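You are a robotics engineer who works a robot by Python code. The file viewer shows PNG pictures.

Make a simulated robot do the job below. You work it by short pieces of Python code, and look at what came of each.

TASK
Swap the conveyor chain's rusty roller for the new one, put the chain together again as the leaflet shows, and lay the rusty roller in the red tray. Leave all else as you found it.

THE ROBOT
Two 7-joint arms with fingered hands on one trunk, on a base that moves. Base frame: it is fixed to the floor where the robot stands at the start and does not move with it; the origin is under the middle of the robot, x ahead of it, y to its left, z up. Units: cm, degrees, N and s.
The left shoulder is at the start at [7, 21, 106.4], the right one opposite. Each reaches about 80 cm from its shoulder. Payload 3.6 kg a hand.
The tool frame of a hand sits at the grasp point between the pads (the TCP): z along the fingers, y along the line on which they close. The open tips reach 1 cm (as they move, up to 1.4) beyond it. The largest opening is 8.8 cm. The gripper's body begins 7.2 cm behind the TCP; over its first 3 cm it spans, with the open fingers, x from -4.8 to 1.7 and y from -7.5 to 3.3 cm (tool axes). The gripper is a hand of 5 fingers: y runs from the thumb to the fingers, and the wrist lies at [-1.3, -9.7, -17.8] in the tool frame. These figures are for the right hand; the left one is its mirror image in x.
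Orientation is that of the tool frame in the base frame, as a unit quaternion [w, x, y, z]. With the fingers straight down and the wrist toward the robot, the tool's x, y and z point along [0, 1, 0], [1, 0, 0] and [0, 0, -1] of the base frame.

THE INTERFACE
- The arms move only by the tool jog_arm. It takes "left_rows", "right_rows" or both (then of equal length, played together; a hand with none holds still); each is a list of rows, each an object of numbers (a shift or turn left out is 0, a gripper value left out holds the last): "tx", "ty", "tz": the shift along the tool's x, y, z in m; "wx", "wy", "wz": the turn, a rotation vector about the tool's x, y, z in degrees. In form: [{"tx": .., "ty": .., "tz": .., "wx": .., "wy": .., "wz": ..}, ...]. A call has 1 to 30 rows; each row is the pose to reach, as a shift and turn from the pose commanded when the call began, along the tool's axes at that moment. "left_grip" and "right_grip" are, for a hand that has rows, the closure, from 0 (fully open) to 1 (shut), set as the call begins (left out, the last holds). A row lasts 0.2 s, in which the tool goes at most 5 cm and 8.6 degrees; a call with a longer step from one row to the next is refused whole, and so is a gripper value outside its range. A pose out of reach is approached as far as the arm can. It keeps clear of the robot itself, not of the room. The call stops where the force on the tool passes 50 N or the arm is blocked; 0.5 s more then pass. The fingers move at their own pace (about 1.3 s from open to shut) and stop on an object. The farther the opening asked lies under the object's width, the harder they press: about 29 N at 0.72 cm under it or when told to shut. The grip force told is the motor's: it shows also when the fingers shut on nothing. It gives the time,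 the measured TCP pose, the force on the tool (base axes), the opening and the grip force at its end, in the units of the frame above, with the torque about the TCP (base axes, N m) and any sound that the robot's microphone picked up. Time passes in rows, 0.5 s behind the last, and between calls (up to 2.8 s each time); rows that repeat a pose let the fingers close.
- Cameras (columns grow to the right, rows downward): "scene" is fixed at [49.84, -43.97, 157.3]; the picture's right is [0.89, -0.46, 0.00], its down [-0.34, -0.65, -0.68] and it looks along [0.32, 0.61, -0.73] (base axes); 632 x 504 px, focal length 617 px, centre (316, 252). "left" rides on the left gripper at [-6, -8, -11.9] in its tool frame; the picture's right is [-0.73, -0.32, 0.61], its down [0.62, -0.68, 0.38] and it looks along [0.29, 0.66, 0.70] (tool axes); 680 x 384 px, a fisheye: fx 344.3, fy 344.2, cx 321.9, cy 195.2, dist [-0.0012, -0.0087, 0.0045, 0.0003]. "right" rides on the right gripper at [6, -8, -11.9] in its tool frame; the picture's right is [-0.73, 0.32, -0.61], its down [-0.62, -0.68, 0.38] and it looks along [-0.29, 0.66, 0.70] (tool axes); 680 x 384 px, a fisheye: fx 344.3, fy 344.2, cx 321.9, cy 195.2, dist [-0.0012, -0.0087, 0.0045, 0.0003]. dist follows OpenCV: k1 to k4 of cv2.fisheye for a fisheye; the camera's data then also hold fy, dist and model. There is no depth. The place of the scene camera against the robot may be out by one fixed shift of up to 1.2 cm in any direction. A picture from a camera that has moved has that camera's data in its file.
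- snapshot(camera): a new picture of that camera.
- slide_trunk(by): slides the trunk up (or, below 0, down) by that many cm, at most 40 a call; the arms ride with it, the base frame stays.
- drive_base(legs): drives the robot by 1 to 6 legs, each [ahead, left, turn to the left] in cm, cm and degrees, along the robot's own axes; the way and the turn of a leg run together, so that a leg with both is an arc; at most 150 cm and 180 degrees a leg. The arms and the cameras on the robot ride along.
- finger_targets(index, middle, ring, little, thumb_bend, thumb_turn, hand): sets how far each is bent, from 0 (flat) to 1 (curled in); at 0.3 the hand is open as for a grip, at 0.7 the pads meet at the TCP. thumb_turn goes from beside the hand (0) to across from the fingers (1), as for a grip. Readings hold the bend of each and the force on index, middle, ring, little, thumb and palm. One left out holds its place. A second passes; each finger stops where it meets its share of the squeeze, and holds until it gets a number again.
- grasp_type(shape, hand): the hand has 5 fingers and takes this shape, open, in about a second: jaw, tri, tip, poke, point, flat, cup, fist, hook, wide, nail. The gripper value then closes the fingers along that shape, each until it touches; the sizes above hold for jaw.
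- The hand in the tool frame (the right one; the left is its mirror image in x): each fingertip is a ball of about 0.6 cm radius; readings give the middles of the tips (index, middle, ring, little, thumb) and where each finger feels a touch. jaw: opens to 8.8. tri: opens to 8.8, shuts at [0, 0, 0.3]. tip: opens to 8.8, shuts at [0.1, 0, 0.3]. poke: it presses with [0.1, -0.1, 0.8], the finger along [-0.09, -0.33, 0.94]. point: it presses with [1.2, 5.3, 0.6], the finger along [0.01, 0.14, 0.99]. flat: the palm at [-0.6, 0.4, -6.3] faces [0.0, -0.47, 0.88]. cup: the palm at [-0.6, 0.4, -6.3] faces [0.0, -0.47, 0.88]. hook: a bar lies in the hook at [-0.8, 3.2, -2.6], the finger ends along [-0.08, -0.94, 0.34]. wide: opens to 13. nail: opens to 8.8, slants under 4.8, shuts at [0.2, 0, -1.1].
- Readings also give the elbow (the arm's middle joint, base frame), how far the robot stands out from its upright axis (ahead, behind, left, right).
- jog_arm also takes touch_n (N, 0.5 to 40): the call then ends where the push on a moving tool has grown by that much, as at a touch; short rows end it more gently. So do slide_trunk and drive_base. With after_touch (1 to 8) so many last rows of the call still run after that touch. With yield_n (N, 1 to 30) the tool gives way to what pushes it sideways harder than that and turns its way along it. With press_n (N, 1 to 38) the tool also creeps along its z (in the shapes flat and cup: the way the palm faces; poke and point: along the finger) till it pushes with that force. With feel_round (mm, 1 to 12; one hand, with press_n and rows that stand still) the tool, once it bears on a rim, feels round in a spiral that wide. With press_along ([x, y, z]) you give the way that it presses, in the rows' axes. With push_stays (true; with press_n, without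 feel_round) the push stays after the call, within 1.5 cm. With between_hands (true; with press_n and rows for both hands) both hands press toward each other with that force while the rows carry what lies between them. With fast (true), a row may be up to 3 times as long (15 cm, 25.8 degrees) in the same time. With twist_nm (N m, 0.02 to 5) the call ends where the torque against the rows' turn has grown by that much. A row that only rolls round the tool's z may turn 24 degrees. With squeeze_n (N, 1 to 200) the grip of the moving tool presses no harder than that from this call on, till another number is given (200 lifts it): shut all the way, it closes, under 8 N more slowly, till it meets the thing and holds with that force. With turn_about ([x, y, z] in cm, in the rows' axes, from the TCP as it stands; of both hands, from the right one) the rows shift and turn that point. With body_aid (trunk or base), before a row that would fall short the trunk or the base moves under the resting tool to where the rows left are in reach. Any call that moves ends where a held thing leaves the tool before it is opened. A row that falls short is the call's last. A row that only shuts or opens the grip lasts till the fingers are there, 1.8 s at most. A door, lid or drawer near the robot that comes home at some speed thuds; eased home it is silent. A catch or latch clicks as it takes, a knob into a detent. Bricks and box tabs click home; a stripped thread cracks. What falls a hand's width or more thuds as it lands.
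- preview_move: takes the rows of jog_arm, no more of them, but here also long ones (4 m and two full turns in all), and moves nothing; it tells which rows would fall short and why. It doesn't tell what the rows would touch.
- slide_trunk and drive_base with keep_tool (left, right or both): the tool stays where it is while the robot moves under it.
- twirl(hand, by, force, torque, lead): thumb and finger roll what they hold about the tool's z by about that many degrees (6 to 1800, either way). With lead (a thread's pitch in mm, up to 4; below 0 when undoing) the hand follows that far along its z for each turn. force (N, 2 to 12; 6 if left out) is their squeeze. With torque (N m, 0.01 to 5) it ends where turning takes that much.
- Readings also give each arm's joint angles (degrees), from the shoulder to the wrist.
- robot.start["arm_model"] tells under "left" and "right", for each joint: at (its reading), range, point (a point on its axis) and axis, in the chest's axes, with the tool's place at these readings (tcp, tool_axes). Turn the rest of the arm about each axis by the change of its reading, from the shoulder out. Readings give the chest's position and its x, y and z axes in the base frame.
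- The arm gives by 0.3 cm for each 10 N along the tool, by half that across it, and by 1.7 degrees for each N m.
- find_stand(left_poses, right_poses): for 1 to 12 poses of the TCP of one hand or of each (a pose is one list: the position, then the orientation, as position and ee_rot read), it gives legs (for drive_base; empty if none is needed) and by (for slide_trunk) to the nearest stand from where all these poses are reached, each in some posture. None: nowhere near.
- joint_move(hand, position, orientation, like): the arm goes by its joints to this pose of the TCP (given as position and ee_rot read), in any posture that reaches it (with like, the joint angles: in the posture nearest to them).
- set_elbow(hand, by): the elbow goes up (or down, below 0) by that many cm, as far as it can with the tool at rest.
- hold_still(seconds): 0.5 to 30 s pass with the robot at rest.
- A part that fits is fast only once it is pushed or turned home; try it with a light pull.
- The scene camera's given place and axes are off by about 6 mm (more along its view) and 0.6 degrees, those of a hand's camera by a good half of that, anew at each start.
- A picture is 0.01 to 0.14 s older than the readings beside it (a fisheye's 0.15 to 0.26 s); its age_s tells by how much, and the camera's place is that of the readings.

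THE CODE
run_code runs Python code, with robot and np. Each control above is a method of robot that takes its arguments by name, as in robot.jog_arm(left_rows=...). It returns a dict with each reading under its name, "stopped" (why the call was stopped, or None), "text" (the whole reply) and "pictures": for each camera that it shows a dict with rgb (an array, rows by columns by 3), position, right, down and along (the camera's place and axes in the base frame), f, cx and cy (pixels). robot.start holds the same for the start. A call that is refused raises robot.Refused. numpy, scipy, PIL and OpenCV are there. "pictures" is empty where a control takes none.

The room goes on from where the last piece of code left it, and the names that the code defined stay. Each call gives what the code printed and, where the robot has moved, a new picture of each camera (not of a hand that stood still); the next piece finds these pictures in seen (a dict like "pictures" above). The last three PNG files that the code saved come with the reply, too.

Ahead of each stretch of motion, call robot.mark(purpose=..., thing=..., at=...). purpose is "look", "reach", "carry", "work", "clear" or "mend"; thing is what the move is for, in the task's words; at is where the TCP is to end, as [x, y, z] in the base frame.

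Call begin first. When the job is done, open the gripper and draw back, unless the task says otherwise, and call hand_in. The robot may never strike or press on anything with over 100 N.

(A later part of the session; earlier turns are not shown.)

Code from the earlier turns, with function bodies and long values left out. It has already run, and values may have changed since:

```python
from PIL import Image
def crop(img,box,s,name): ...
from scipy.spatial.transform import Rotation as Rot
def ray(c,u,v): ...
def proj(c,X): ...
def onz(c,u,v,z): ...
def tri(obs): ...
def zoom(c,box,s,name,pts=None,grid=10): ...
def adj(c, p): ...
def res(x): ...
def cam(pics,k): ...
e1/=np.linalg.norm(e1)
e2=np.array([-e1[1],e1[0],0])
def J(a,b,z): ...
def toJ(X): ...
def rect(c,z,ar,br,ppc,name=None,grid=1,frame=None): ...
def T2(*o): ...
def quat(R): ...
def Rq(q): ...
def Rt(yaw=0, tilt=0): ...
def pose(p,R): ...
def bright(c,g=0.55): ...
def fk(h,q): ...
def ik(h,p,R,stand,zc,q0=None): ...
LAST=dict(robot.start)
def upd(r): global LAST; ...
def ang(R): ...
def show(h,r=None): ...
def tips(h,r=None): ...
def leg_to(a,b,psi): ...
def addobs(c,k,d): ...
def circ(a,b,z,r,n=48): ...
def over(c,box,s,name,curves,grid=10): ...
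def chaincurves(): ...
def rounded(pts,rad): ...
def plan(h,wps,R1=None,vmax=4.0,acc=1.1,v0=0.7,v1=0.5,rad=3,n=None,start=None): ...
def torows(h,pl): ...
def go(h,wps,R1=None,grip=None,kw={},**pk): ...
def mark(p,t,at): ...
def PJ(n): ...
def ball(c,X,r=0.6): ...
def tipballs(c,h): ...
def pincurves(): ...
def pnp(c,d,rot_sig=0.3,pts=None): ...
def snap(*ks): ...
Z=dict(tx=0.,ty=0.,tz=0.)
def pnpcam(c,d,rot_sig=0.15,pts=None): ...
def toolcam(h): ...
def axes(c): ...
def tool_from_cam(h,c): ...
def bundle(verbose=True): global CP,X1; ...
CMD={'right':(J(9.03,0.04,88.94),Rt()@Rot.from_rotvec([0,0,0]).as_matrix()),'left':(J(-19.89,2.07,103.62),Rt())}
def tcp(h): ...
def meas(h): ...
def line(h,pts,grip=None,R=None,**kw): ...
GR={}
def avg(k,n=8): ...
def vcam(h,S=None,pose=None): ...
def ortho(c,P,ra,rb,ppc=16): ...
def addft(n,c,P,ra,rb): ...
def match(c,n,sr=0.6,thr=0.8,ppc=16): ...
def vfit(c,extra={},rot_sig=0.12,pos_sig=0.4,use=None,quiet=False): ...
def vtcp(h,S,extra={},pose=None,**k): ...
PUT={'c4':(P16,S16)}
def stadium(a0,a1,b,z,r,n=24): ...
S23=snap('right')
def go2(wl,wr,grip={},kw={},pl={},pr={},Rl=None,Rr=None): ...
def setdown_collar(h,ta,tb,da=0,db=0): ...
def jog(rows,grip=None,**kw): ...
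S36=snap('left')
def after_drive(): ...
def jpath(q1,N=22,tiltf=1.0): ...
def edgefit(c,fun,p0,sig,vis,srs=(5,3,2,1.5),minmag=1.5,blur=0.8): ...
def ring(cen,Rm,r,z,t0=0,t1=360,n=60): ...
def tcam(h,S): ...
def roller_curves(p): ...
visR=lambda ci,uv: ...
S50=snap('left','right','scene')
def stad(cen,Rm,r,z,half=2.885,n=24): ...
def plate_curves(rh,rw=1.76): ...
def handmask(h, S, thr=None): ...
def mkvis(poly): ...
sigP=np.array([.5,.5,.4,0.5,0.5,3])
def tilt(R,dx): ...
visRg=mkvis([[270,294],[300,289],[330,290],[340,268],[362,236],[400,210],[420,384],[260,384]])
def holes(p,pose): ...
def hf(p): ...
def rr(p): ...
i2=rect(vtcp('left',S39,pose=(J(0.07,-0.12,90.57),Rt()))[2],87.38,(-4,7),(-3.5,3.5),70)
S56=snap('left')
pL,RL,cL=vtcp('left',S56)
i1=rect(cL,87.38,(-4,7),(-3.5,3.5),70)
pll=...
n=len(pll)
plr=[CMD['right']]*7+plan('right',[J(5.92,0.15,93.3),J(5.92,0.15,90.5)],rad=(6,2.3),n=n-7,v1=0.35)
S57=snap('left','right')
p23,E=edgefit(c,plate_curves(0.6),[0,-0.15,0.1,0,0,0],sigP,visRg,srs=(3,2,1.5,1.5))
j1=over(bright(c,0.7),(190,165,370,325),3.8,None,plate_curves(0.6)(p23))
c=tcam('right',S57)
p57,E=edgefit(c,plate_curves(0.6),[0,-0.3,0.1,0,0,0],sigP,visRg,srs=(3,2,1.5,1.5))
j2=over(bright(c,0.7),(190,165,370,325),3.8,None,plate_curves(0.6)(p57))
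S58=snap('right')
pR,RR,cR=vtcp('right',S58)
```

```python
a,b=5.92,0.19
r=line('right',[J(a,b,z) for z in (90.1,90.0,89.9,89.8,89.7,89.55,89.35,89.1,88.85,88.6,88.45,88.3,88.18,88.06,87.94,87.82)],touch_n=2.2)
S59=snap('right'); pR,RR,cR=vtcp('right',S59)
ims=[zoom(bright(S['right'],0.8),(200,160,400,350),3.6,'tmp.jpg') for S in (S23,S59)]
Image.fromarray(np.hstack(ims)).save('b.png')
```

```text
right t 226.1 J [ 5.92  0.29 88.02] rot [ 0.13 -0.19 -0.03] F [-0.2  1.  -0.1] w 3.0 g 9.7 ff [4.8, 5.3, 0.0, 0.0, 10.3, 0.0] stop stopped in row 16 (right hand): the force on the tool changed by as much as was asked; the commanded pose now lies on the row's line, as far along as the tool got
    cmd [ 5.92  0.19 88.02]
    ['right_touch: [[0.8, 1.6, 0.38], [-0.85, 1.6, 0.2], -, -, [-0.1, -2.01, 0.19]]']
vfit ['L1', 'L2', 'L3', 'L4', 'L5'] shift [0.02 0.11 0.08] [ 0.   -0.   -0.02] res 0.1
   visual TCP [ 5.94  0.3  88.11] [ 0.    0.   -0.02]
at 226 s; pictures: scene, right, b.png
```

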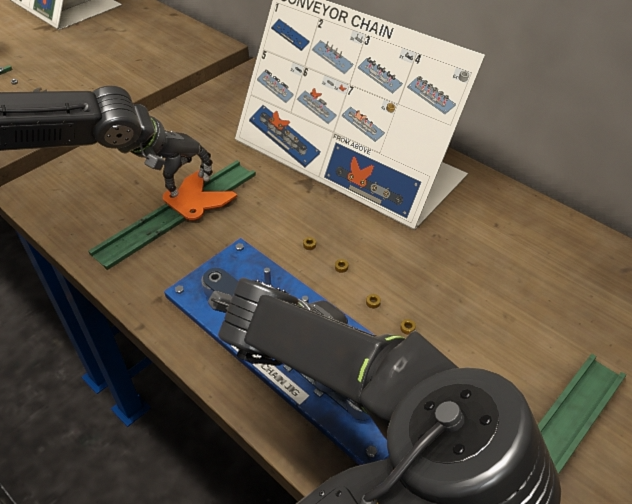

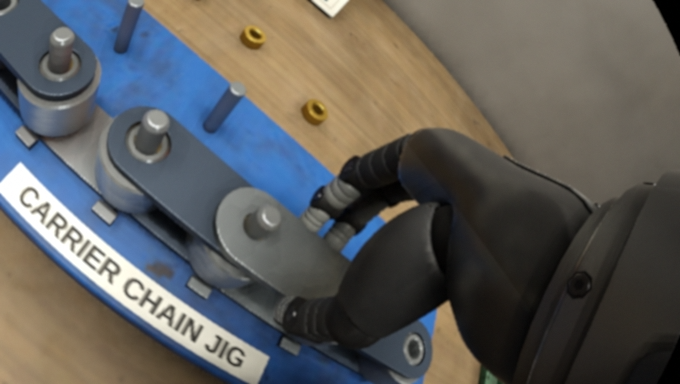

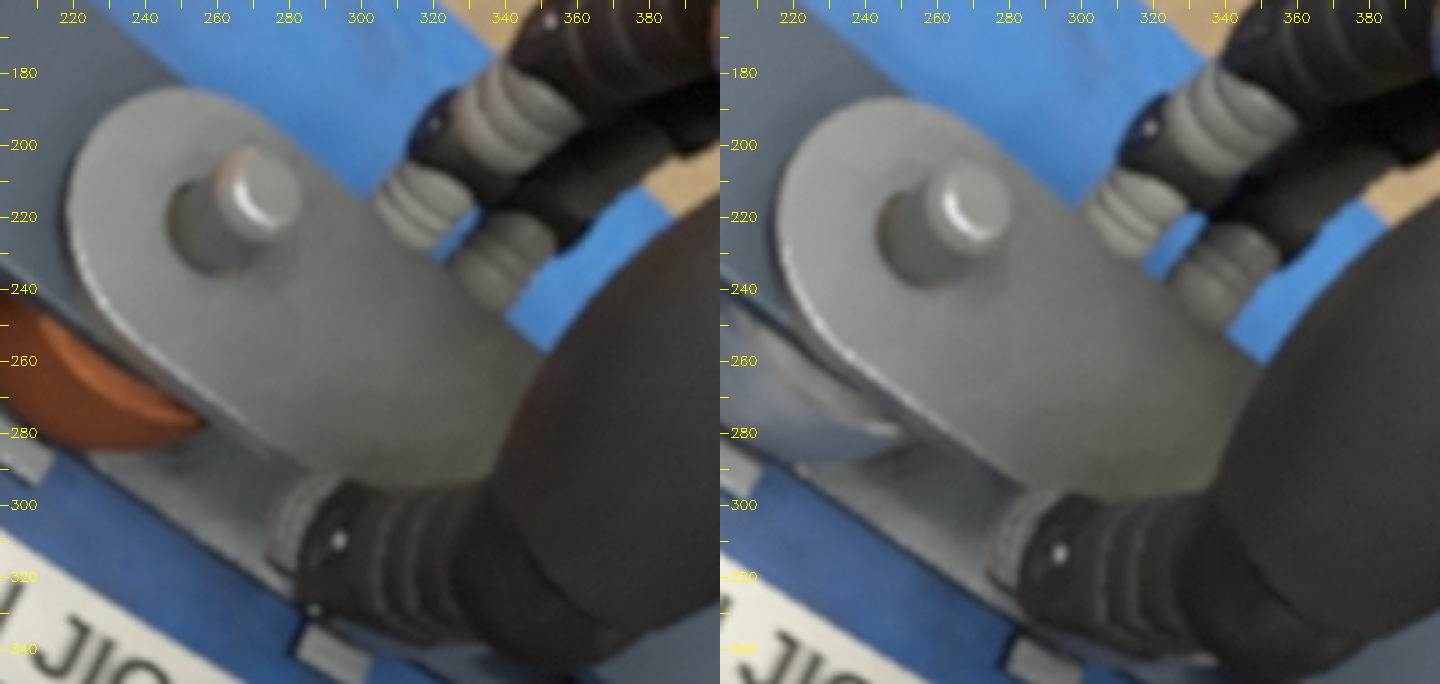

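```python
mark('clear','grey outer plate',J(5.92,0.19,92))
r=jog({'right':[Z]},{'right':0.46})
def seg(p,q,n=10): return np.linspace(p,q,n+2)[1:-1]
def orange_curves(p):
    Rm=Rot.from_rotvec(p[3:6],degrees=True).as_matrix(); cen=p[:3]
    f=lambda P: cen+np.c_[np.array(P),np.zeros(len(P))]@Rm.T
    t=np.radians(np.linspace(112,270,24))
    return [f(seg((0,4.16),(-4.08,8.15),16)),f(seg((-4.08,8.15),(-5.17,8.15),4)),f(seg((-5.17,8.15),(-5.17,4.4))),f(seg((-5.17,4.4),(-3.5,1.72))),
            f(np.c_[-2.885+1.79*np.cos(t),1.79*np.sin(t)]),f(seg((-2.885,-1.79),(2.885,-1.79),20)),f(seg((0,4.16),(2.2,6.31),8)),ring(cen+Rm@[-2.885,0,0],Rm,0.6,0,n=30),f(np.c_[2.885-1.79*np.cos(t[10:]),1.79*np.sin(t[10:])])]
visO=mkvis([[388,315],[355,305],[330,300],[312,283],[300,245],[275,215],[250,200],[230,384],[262,345],[290,346],[335,360],[388,355]])
visOh=mkvis([[380,303],[345,300],[320,294],[308,270],[290,235],[250,200],[230,384],[262,345],[290,346],[335,350],[380,340]])
S60=snap('left'); ims=[]; OP={}
for nm,S,p0,vis in [('orig',S36,[0,-1.75,0,0,0,0],visO),('put',PUT['orange'][1],[0.05,-1.75,-0.1,0,0,0],visO),('hover',S60,[0.1,-1.8,3.4,0,0,0],visOh)]:
    c=tcam('left',S); print(nm,end=' '); p,E=edgefit(c,orange_curves,p0,sigP,vis,srs=(4,2.5,1.5,1.5)); OP[nm]=p
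    ims.append(over(bright(c,0.8),(255,100,475,375),2.15,None,orange_curves(p)))
Image.fromarray(np.hstack(ims)).save('a.png')
```

```text
right t 227.8 J [ 5.91  0.32 88.03] rot [ 0.13 -0.19 -0.03] F [-0.3  0.6  0.6] w 4.77 g 0.2 ff [0.0, 0.0, 0.0, 0.0, 0.0, 0.0] stop None
    cmd [ 5.92  0.19 88.02]
orig edgefit n 116 med 0.2 p [ 0.05 -1.87  0.07 -0.65 -0.03  0.09]
put edgefit n 120 med 0.11 p [ 0.12 -1.84 -0.01 -0.62 -0.    0.94]
hover edgefit n 136 med 0.11 p [ 0.11 -2.    3.48 -0.73  0.09  0.79]
at 228 s; pictures: scene, right, a.png
```

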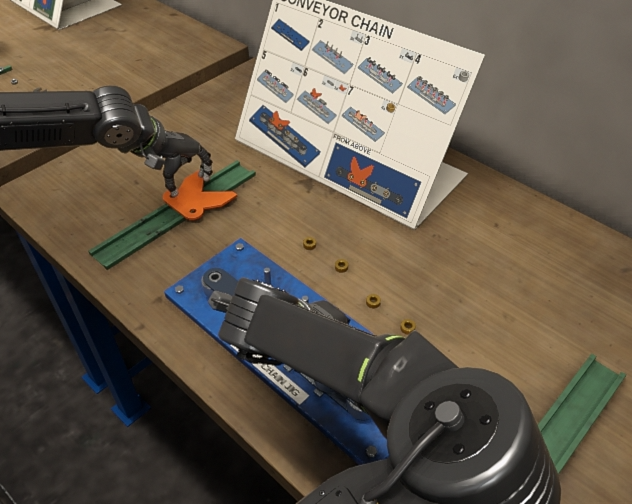

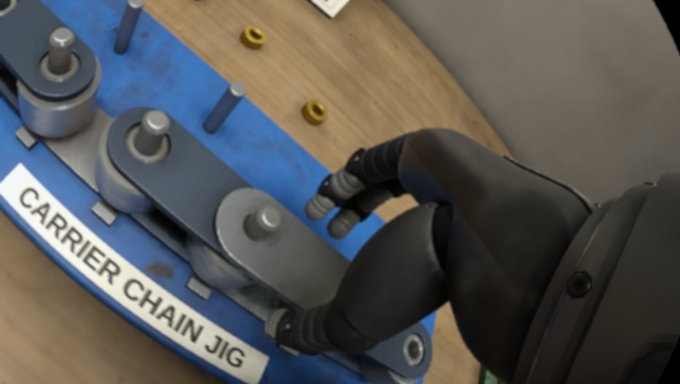

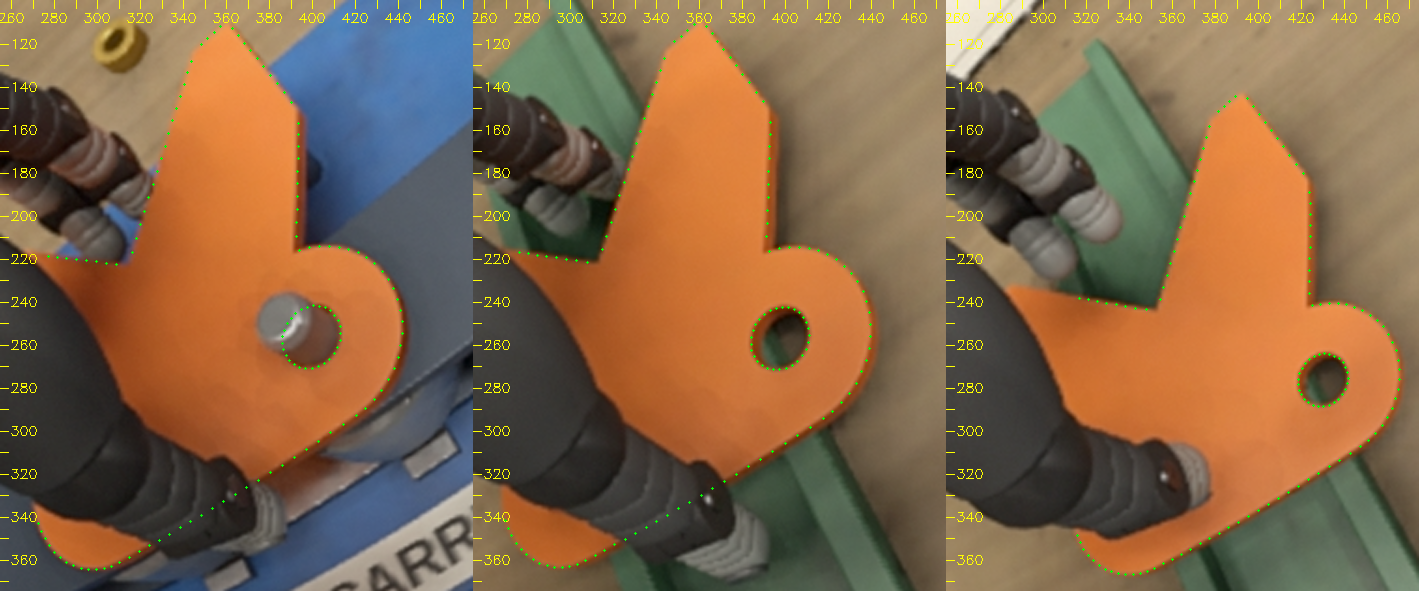

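```python
cs_=cam({'scene':S50['scene']},'scene')
def collar_curves(p):
    Rm=Rot.from_rotvec([p[3],p[4],0],degrees=True).as_matrix(); cen=p[:3]
    return [ring(cen,Rm,1.06,0,n=48),ring(cen,Rm,0.6,0,n=32)]
COL={}
for n,(u,v) in dict(c1=(309.5,242.3),c2=(341.3,264.8),c3=(373.2,299.8),c4=(408,325)).items():
    COL[n]=toJ(onz(cs_,u,v,83.2)); print(n,COL[n])
over(cs_,(295,228,425,342),9,'a.png',[circ(*COL[n],1.06,20) for n in COL])
pl_=CMD['left'][0]-0.06*e1-0.2*e2+[0,0,-3.45]
a,b,_=COL['c4']
mark('reach','orange carrier plate',pl_)
plr=plan('right',[J(5.92,0.19,93.5),J(a+0.2,b+0.1,92),J(a+0.2,b+0.1,85.5)],rad=[(3,4),(5,4)],vmax=3,acc=0.6)
n=len(plr); pll=[CMD['left']]*2+plan('left',[pl_+[0,0,2],pl_],Rt(-0.7),rad=1,n=n-2,v0=0.3,v1=0.15,acc=0.2)
r=jog({'left':torows('left',pll),'right':torows('right',plr)},{'left':0.08})
r=jog({'left':[Z]*2},{'left':1.0},squeeze_n=12)
r=upd(robot.grasp_type(shape='nail',hand='right'))
S61=snap('left','right'); c=tcam('left',S61); p,E=edgefit(c,orange_curves,OP['orig'],sigP,visO,srs=(4,2.5,1.5,1.5))
over(bright(c,0.8),(255,100,475,375),3,'b.png',orange_curves(p));
```

```text
c1 [-11.737  17.71   83.2  ]
c2 [-4.536 17.559 83.2  ]
c3 [ 3.795 15.507 83.2  ]
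c4 [10.571 15.346 83.2  ]
left t 230.8 J [-34.64  11.05  83.53] rot [-0.12 -0.23 -0.6 ] F [-0.1  1.  -0.1] w 8.21 g 0.2 ff [0.1, 0.0, 0.0, 0.0, 0.0, 0.0] stop None
    cmd [-34.66  10.9   83.55]
right t 230.8 J [10.7  15.51 85.49] rot [ 0.13 -0.19 -0.03] F [0.3 0.1 0. ] w 4.77 g 0.0 ff [0.1, 0.0, 0.0, 0.0, 0.0, 0.0] stop None
    cmd [10.77 15.45 85.5 ]
left t 232.3 J [-34.61  11.08  83.54] rot [-0.12 -0.23 -0.6 ] F [ 0.3 -0.1  0.1] w 6.54 g 11.6 ff [4.3, 5.4, 0.0, 0.1, 9.6, 0.0] stop None
    cmd [-34.66  10.9   83.55]
    ['left_touch: [[-0.78, 3.6, 0.17], [0.98, 3.16, 0.39], -, -, [-0.03, -3.54, 0.2]]']
edgefit n 120 med 0.14 p [ 0.01 -1.76  0.07 -0.62  0.17  0.21]
at 234 s; pictures: scene, right, left, a.png, b.png
```

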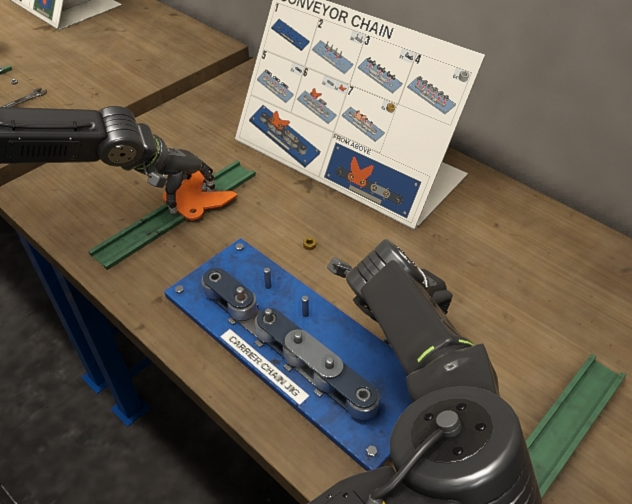

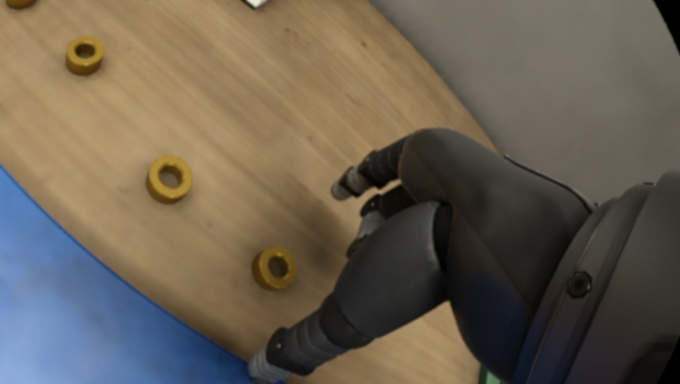

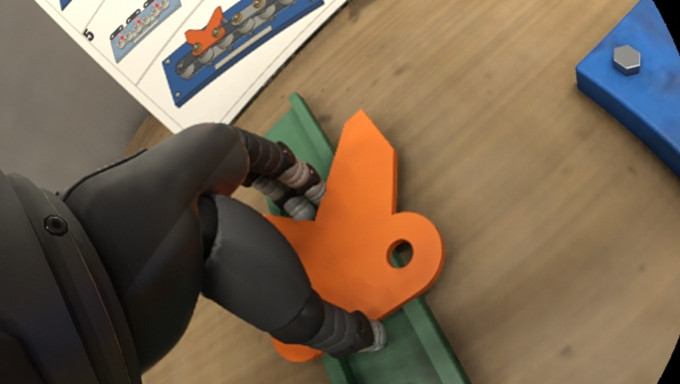

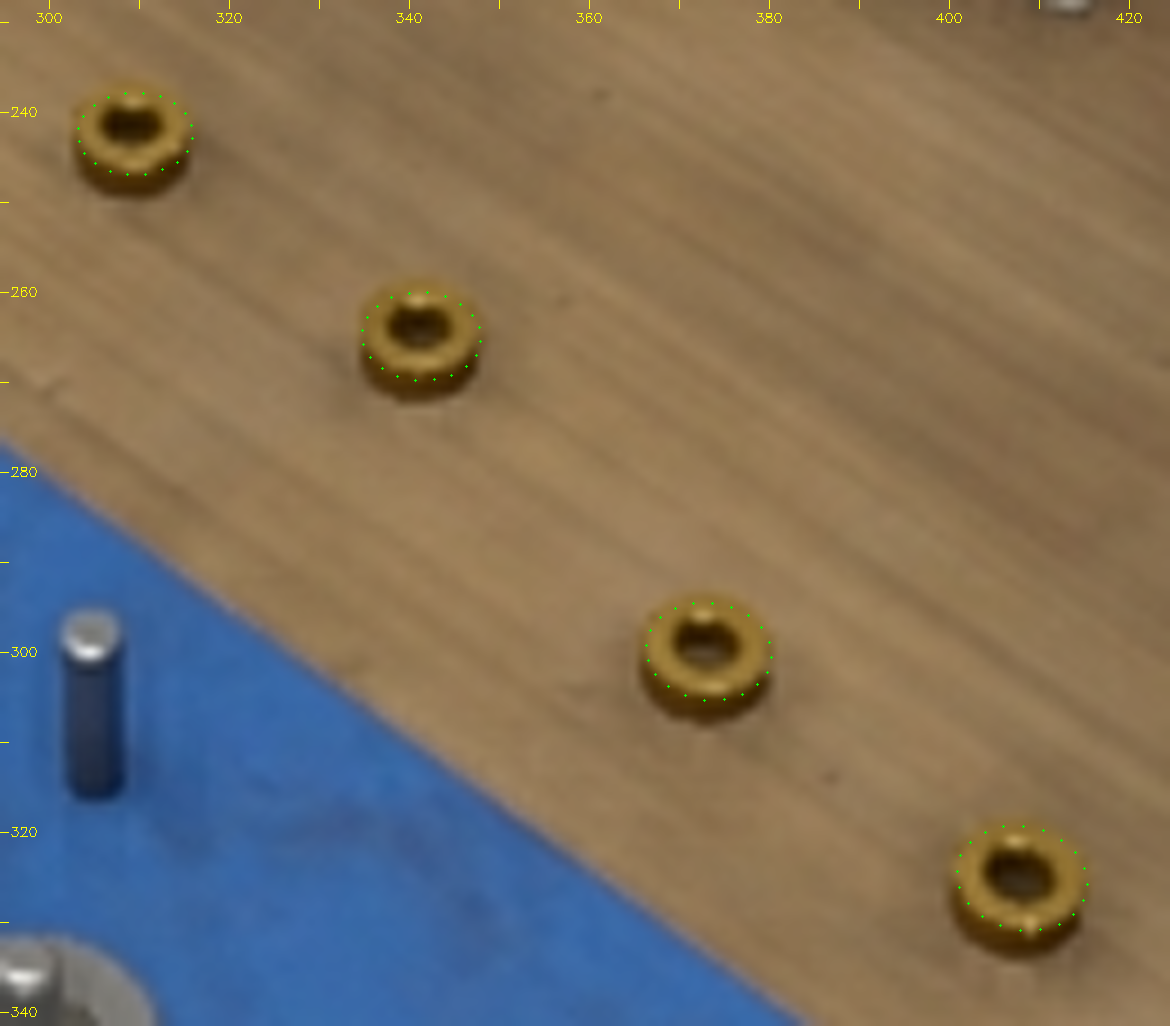

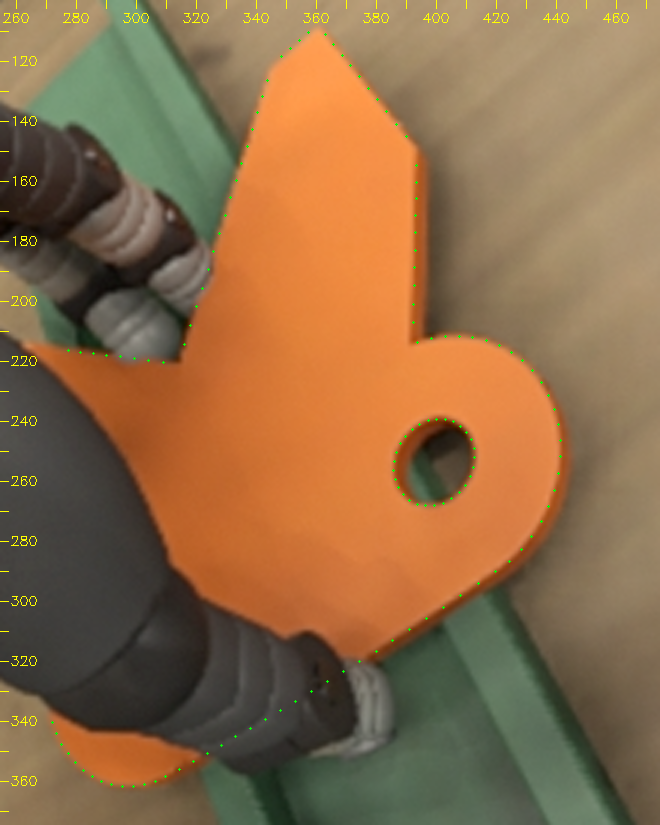

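```python
import inspect
S62=snap('left','right','scene')
for k in S62: Image.fromarray(S62[k]['rgb']).save(f'{k}.png')
show('left'); show('right'); print(GR['orange'])
```

```text
left t 233.2 J [-34.63  11.07  83.54] rot [-0.12 -0.23 -0.6 ] F [-0.  -0.3 -0.3] w 6.56 g 11.7 ff [5.7, 6.4, 0.0, 0.1, 11.6, 0.1] stop None
right t 233.2 J [10.71 15.51 85.49] rot [ 0.13 -0.19 -0.03] F [-0.3  0.2  0. ] w 8.15 g 0.0 ff [0.0, 0.1, 0.1, 0.0, 0.1, 0.1] stop None
(array([68.764,  8.61 , 88.113]), array([[-0.326,  0.945,  0.   ],
       [ 0.945,  0.326, -0.   ],
       [-0.   ,  0.   , -1.   ]]), {'position': array([ 63.178,   0.388, 100.145]), 'right': array([-0.071, -0.793, -0.605]), 'down': array([-0.848,  0.368, -0.382]), 'along': array([ 0.525,  0.486, -0.699]), 'f': 344.3, 'cx': 321.9, 'cy': 195.2, 'fy': 344.2, 'dist': array([-0.001, -0.009,  0.004,  0.   ]), 'model': 'fisheye', 'age_s': 0.227, 'rgb': array([[[123, 116, 103],
        [122, 115, 102],
        [122, 114, 102],
        ...,
        [  0,   0,   0],
        [  0,   0,   0],
        [  0,   0,   1]],

       [[124, 116, 104],
        [124, 116, 104],
        [123, 115, 104],
        ...,
        [  0,   0,   0],
        [  0,   0,   1],
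        [  0,   0,   0]],

       [[124, 115, 104],
        [124, 116, 104],
        [123, 115, 103],
        ...,
        [  0,   0,   0],
        [  1,   0,   1],
        [  0,   0,   0]],

       ...,

       [[ 16,  12,  11],
        [ 16,  12,  11],
        [ 16,  12,  12],
        ...,
        [  0,   0,   0],
        [  0,   1,   0],
        [  0,   2,   1]],

       [[ 15,  11,  12],
        [ 15,  11,  11],
        [ 17,  13,  13],
        ...,
        [  0,   1,   1],
        [  0,   0,   0],
        [  0,   1,   1]],

       [[ 14,  10,  11],
        [ 14,  10,  11],
        [ 17,  13,  12],
        ...,
        [  0,   1,   1],
        [  0,   0,   0],
        [  1,   1,   1]]], shape=(384, 680, 3), dtype=uint8)})
at 237 s; pictures: left.png, right.png, scene.png
```

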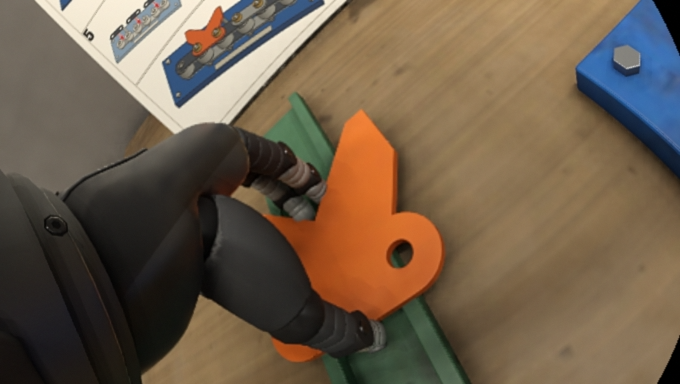

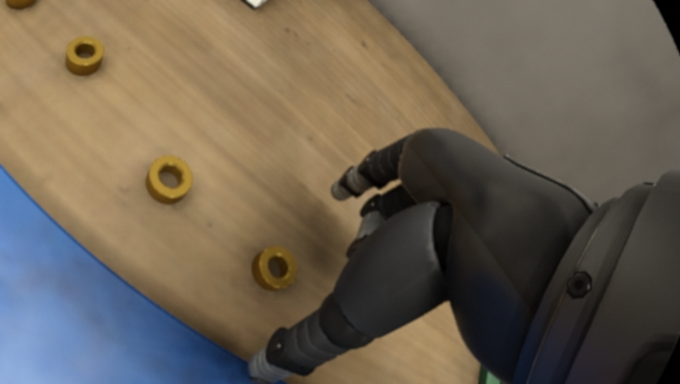

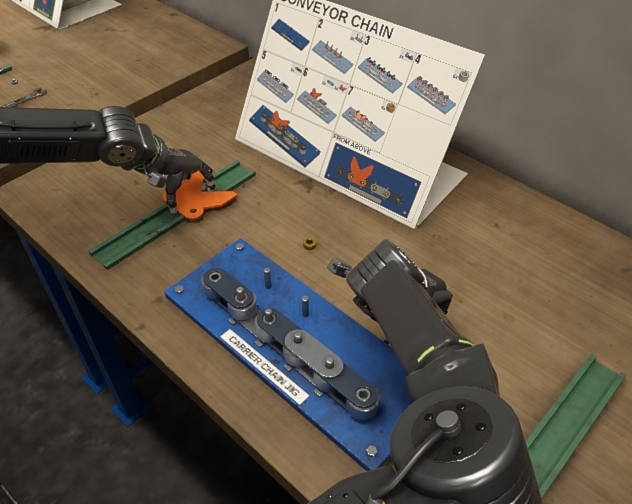

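```python
mark('carry','orange outer plate',J(-5.59,1.63,88.1))
r=go('left',[J(-34.66,10.9,92.8),J(-5.59,1.6,92.8),J(-5.59,1.6,90.7)],R1=Rt(-0.12),rad=[(6,6),(6,2)],vmax=3.0,acc=0.5,v0=0.4,v1=0.3)
upd(robot.hold_still(seconds=0.5)); show('left')
S63=snap('left','scene')
p,R,c=vtcp('left',S63)
ct=tcam('left',S63)
po,E=edgefit(ct,orange_curves,[0.01,-1.76,0.07,-0.6,0,0.2],sigP,visO)
over(ct,(200,90,480,380),3,'a.png',orange_curves(po))
over(c,(200,90,560,380),3,'b.png',pincurves())
```

```text
left t 241.9 J [-5.68  1.58 90.77] rot [-0.09 -0.07 -0.44] F [ 0.5 -0.2 -2.2] w 6.57 g 12.2 ff [7.0, 7.6, 0.1, 0.0, 11.2, 0.0] stop None
    cmd [-5.59  1.6  90.7 ]
    ['left_touch: [[-1.0, 3.59, 0.27], [1.04, 3.28, 0.44], -, -, [-0.12, -3.41, 0.13]]']
left t 242.6 J [-5.71  1.56 90.72] rot [-0.09 -0.07 -0.44] F [ 0.  -0.2 -2.6] w 6.57 g 12.4 ff [7.0, 7.6, 0.0, 0.1, 11.2, 0.1] stop None
vfit ['L2', 'L3', 'L4', 'L5'] shift [-0.14 -0.16  0.09] [ 0.01  0.01 -0.1 ] res 0.24
   visual TCP [-5.72  1.45 90.79] [-0.    0.01 -0.22]
edgefit n 117 med 0.13 p [-0.01 -1.77  0.18 -0.2   0.3  -0.3 ]
at 243 s; pictures: scene, left, a.png, b.png
```

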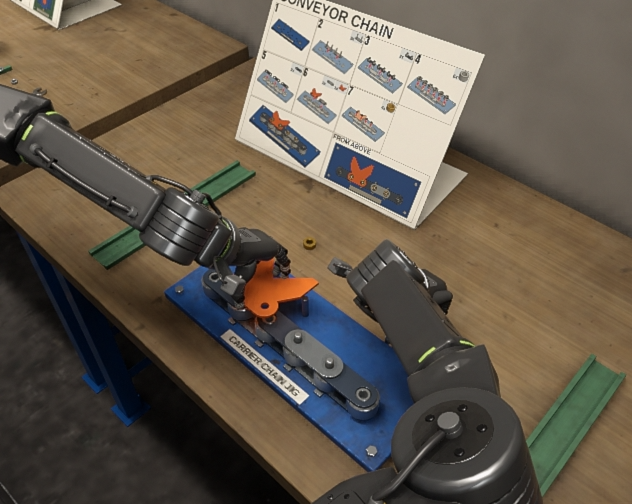

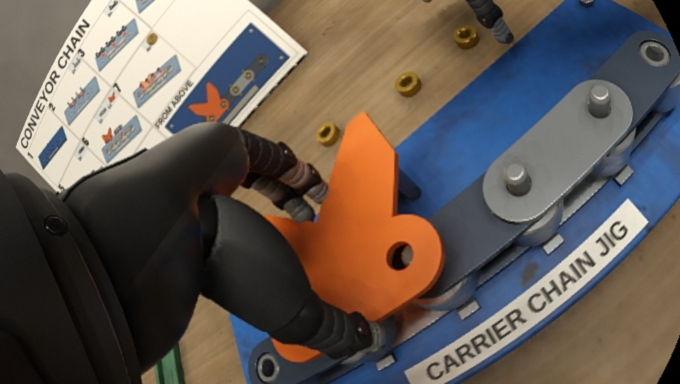

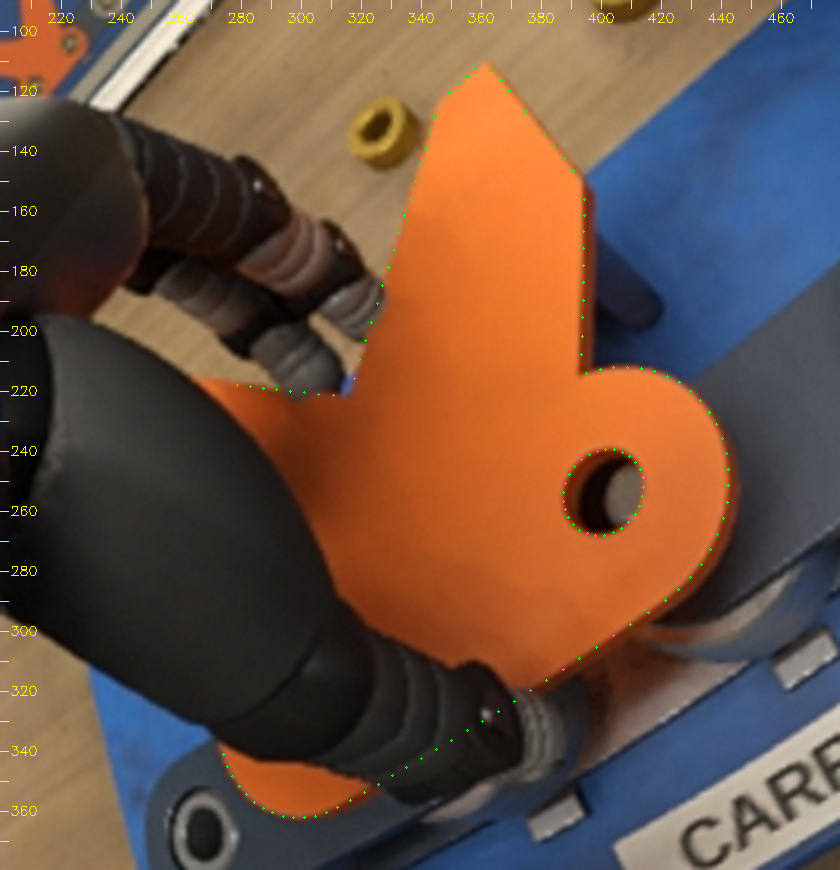

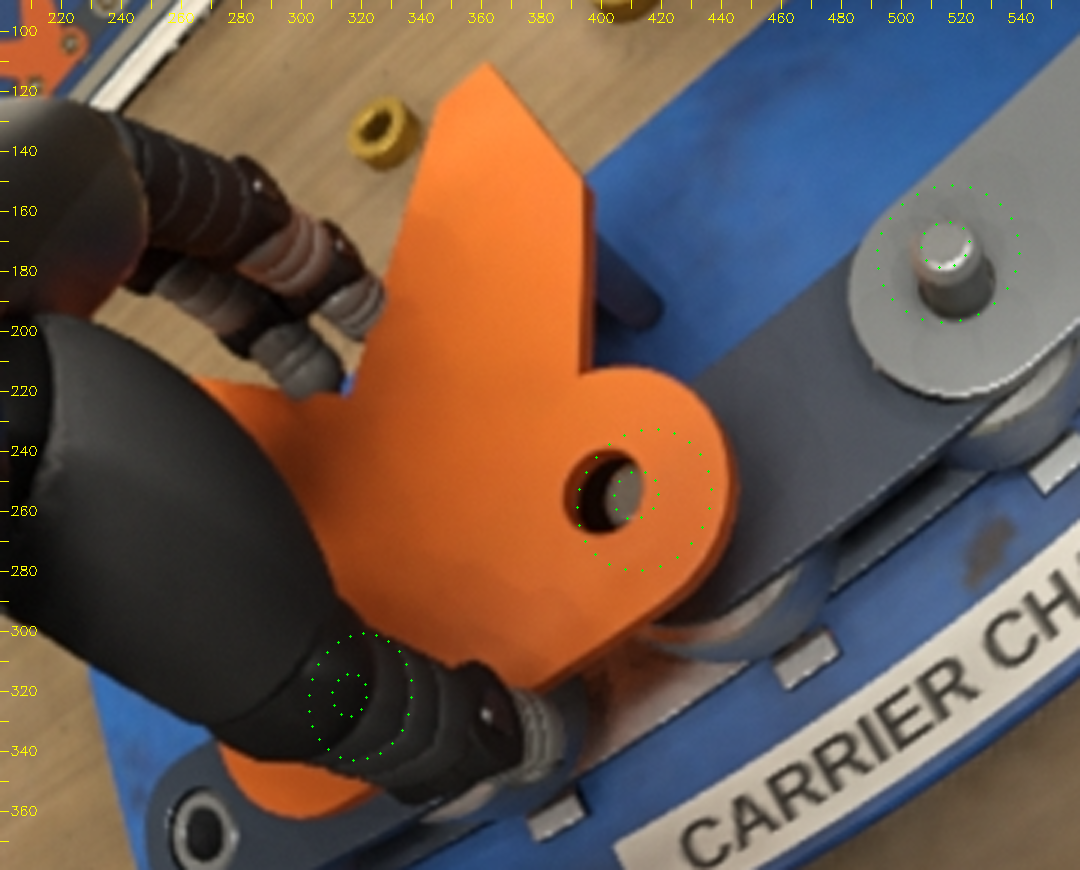

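```python
def oholes(p,R,po):
    Rm=Rot.from_rotvec(po[3:6],degrees=True).as_matrix()
    return [toJ(p+R@(po[:3]+Rm@[s*2.885,0,0])) for s in(1,-1)]
print('now',np.round(oholes(p,R,po),2))
g=GR['orange']; print('orig',np.round(oholes(g[0],g[1],OP['orig']),2))
print([PJ(n).round(2) for n in('p1','p2','p3','p4')])
A=avg('left',8); c2=dict(c); c2['rgb']=A['rgb']
over(c2,(375,225,435,285),14,'a.png',[circ(*PJ('p2'),0.36,24),circ(*PJ('p2')[:2],89.18,0.52,36)])
over(c2,(485,145,545,205),14,'b.png',[circ(*PJ('p3'),0.36,24),circ(*PJ('p3')[:2],89.18,0.52,36),circ(*PJ('p3')[:2],88.07,0.6,36)])
over(c2,(570,70,630,130),14,'c.png',[circ(*PJ('p4'),0.36,24),circ(*PJ('p4')[:2],89.18,0.52,36),circ(*PJ('p4')[:2],88.07,0.6,36)])
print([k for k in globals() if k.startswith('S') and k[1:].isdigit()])
```

```text
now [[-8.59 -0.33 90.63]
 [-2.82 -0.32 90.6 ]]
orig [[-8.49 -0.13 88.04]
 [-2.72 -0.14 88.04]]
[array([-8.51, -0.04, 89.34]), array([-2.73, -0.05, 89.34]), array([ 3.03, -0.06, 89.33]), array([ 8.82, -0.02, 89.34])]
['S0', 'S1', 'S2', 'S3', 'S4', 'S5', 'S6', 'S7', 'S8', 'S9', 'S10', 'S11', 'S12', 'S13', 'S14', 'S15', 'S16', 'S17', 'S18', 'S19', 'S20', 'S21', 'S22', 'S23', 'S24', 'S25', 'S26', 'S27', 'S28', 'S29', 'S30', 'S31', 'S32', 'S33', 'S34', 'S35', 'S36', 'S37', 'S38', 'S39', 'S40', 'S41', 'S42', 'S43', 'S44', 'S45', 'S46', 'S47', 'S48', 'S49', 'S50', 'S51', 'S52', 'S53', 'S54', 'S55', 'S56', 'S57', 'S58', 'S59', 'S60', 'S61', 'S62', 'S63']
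at 248 s; pictures: a.png, b.png, c.png
```

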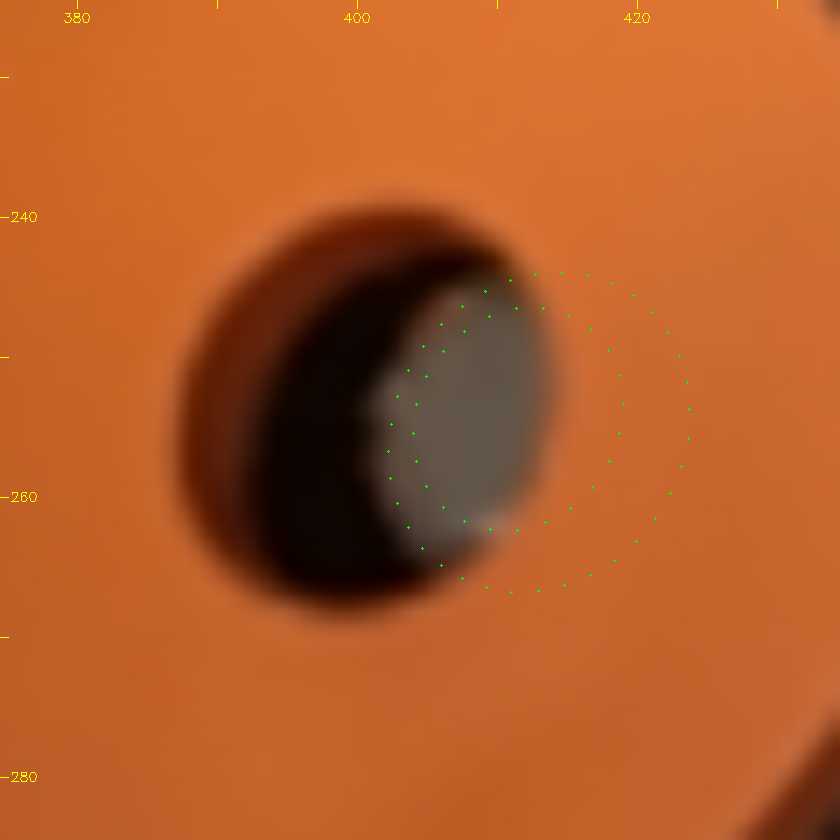

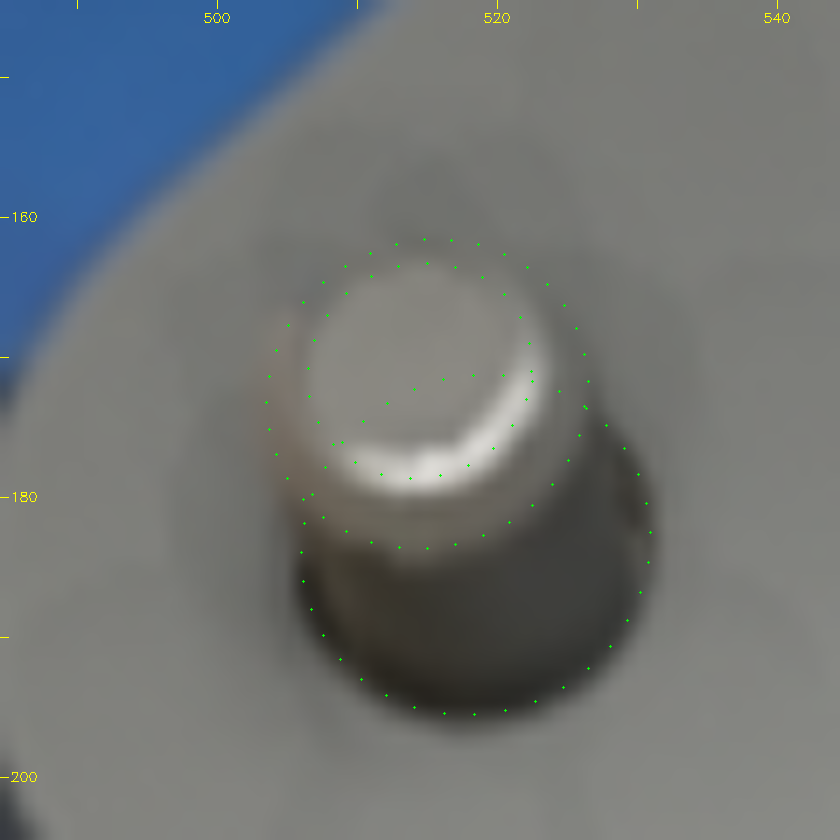

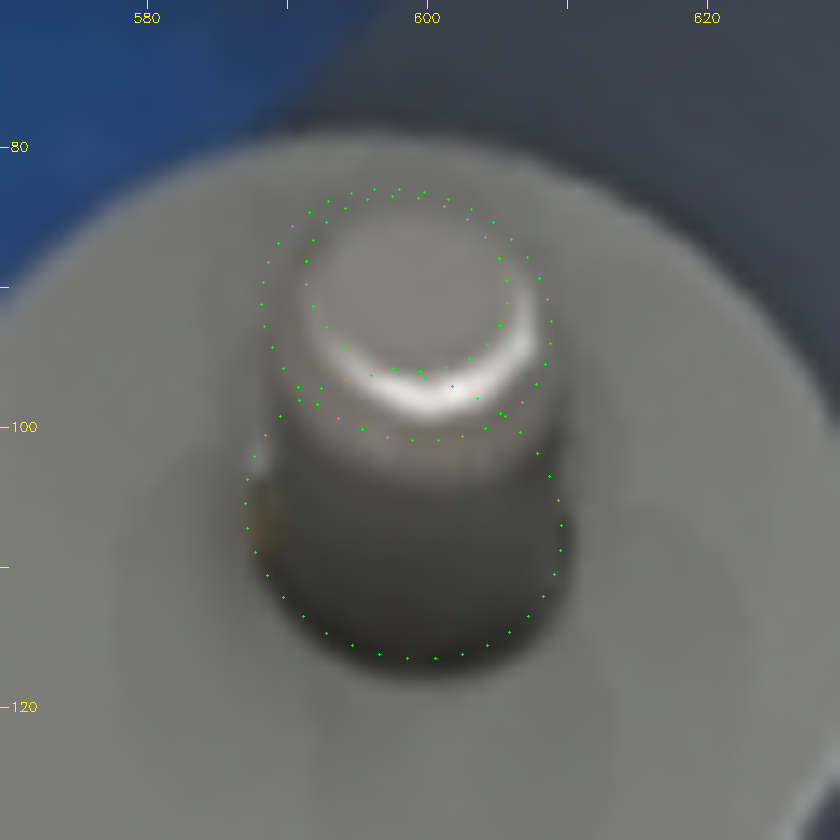

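```python
a,b,z=toJ(CMD['left'][0])
r=line('left',[J(a+0.05,b+0.14,z-0.25),J(a+0.08,b+0.23,z-0.5),J(a+0.08,b+0.23,z-0.65),J(a+0.08,b+0.23,z-0.65),J(a+0.08,b+0.23,z-0.65)],touch_n=2.2)
S64=snap('left')
p,R,c=vtcp('left',S64)
ct=tcam('left',S64)
po,E=edgefit(ct,orange_curves,po,sigP,visO)
print('now',np.round(oholes(p,R,po),2))
over(c,(375,225,435,285),14,'a.png',[circ(*PJ('p2'),0.36,24),circ(*PJ('p2')[:2],89.18,0.52,36)])
```

```text
left t 250.9 J [-5.52  1.81 90.08] rot [-0.09 -0.07 -0.44] F [-0.5 -1.4 -1.9] w 6.65 g 11.7 ff [7.0, 7.6, 0.0, 0.1, 10.8, 0.0] stop None
    cmd [-5.51  1.83 90.05]
    ['left_touch: [[-1.06, 3.57, 0.25], [1.04, 3.18, 0.4], -, -, [-0.01, -3.44, 0.24]]']
vfit ['L2', 'L3', 'L4', 'L5'] shift [-0.12 -0.09  0.04] [ 0.01  0.01 -0.13] res 0.25
   visual TCP [-5.62  1.75 90.09] [-0.    0.01 -0.25]
edgefit n 116 med 0.16 p [ 0.02 -1.77  0.18  0.12  0.6   0.1 ]
now [[-8.53 -0.   89.95]
 [-2.76 -0.04 89.89]]
at 251 s; pictures: scene, left, a.png
```

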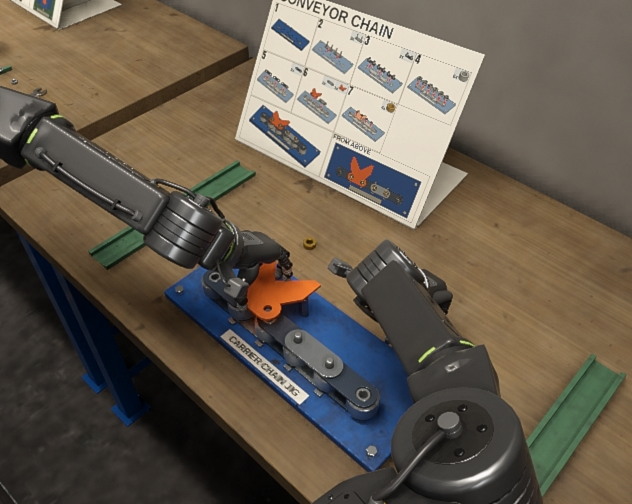

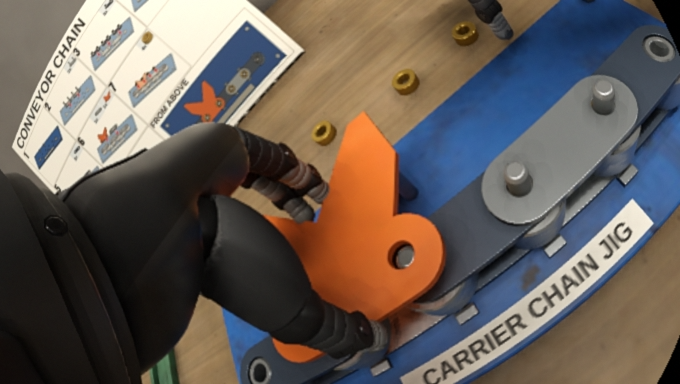

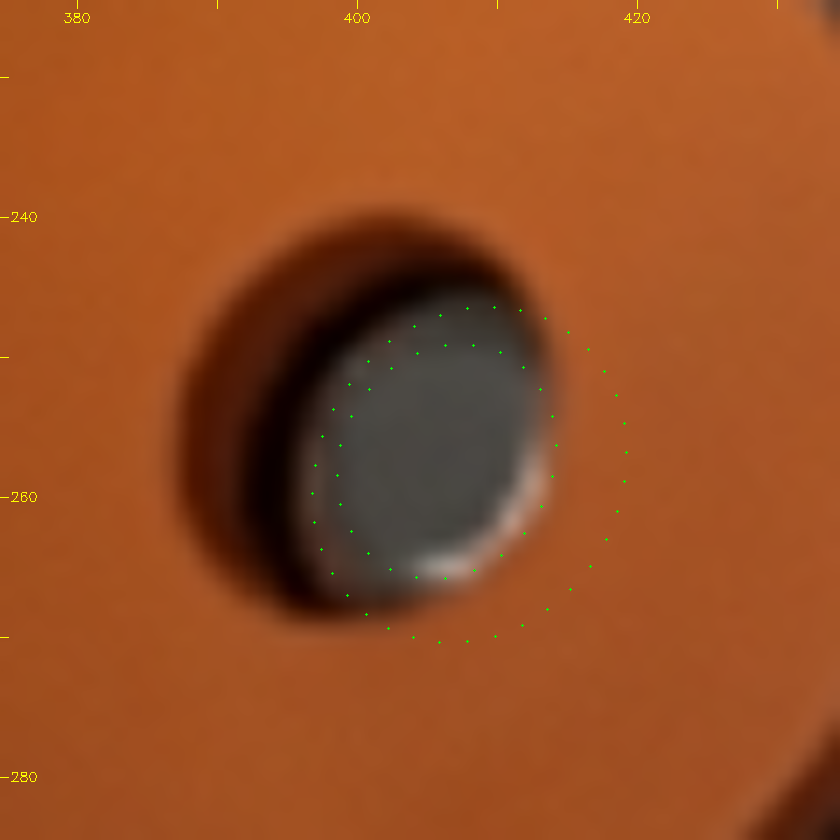

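```python
a,b,z=toJ(CMD['left'][0])
zs=list(np.arange(z-0.12,89.3,-0.12))+list(np.arange(89.2,88.14,-0.15))
r=line('left',[J(a,b-0.04,zz) for zz in zs],touch_n=2.2)
upd(robot.hold_still(seconds=0.5)); show('left')
S65=snap('left')
p,R,c=vtcp('left',S65)
ct=tcam('left',S65)
po,E=edgefit(ct,orange_curves,po,sigP,visO)
print('now',np.round(oholes(p,R,po),2))
over(ct,(200,90,480,380),3,'a.png',orange_curves(po))
```

```text
left t 255.4 J [-5.64  1.85 89.65] rot [-0.25 -0.04 -0.35] F [-1.7 -0.3 -2.6] w 6.65 g 12.2 ff [7.8, 7.2, 0.0, 0.0, 10.8, 0.0] stop stopped in row 7 (left hand): the force on the tool changed by as much as was asked; the commanded pose now lies on the row's line, as far along as the tool got
    cmd [-5.51  1.79 89.65]
    ['left_touch: [[-1.03, 3.63, 0.37], [1.01, 3.3, 0.45], -, -, [0.06, -3.54, 0.18]]']
left t 256.3 J [-5.63  1.86 89.66] rot [-0.16  0.03 -0.35] F [-1.1 -0.6 -3.4] w 6.57 g 11.8 ff [7.7, 7.2, 0.1, 0.0, 11.0, 0.0] stop None
vfit ['L2', 'L3', 'L4', 'L5'] shift [-0.09 -0.06 -0.04] [ 0.01  0.   -0.09] res 0.22
   visual TCP [-5.58  1.74 89.61] [-0.    0.01 -0.21]
edgefit n 115 med 0.13 p [ 0.05 -1.79  0.18  0.2  -3.91  0.17]
now [[-8.52 -0.03 89.23]
 [-2.76 -0.07 89.62]]
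at 257 s; pictures: scene, left, a.png
```

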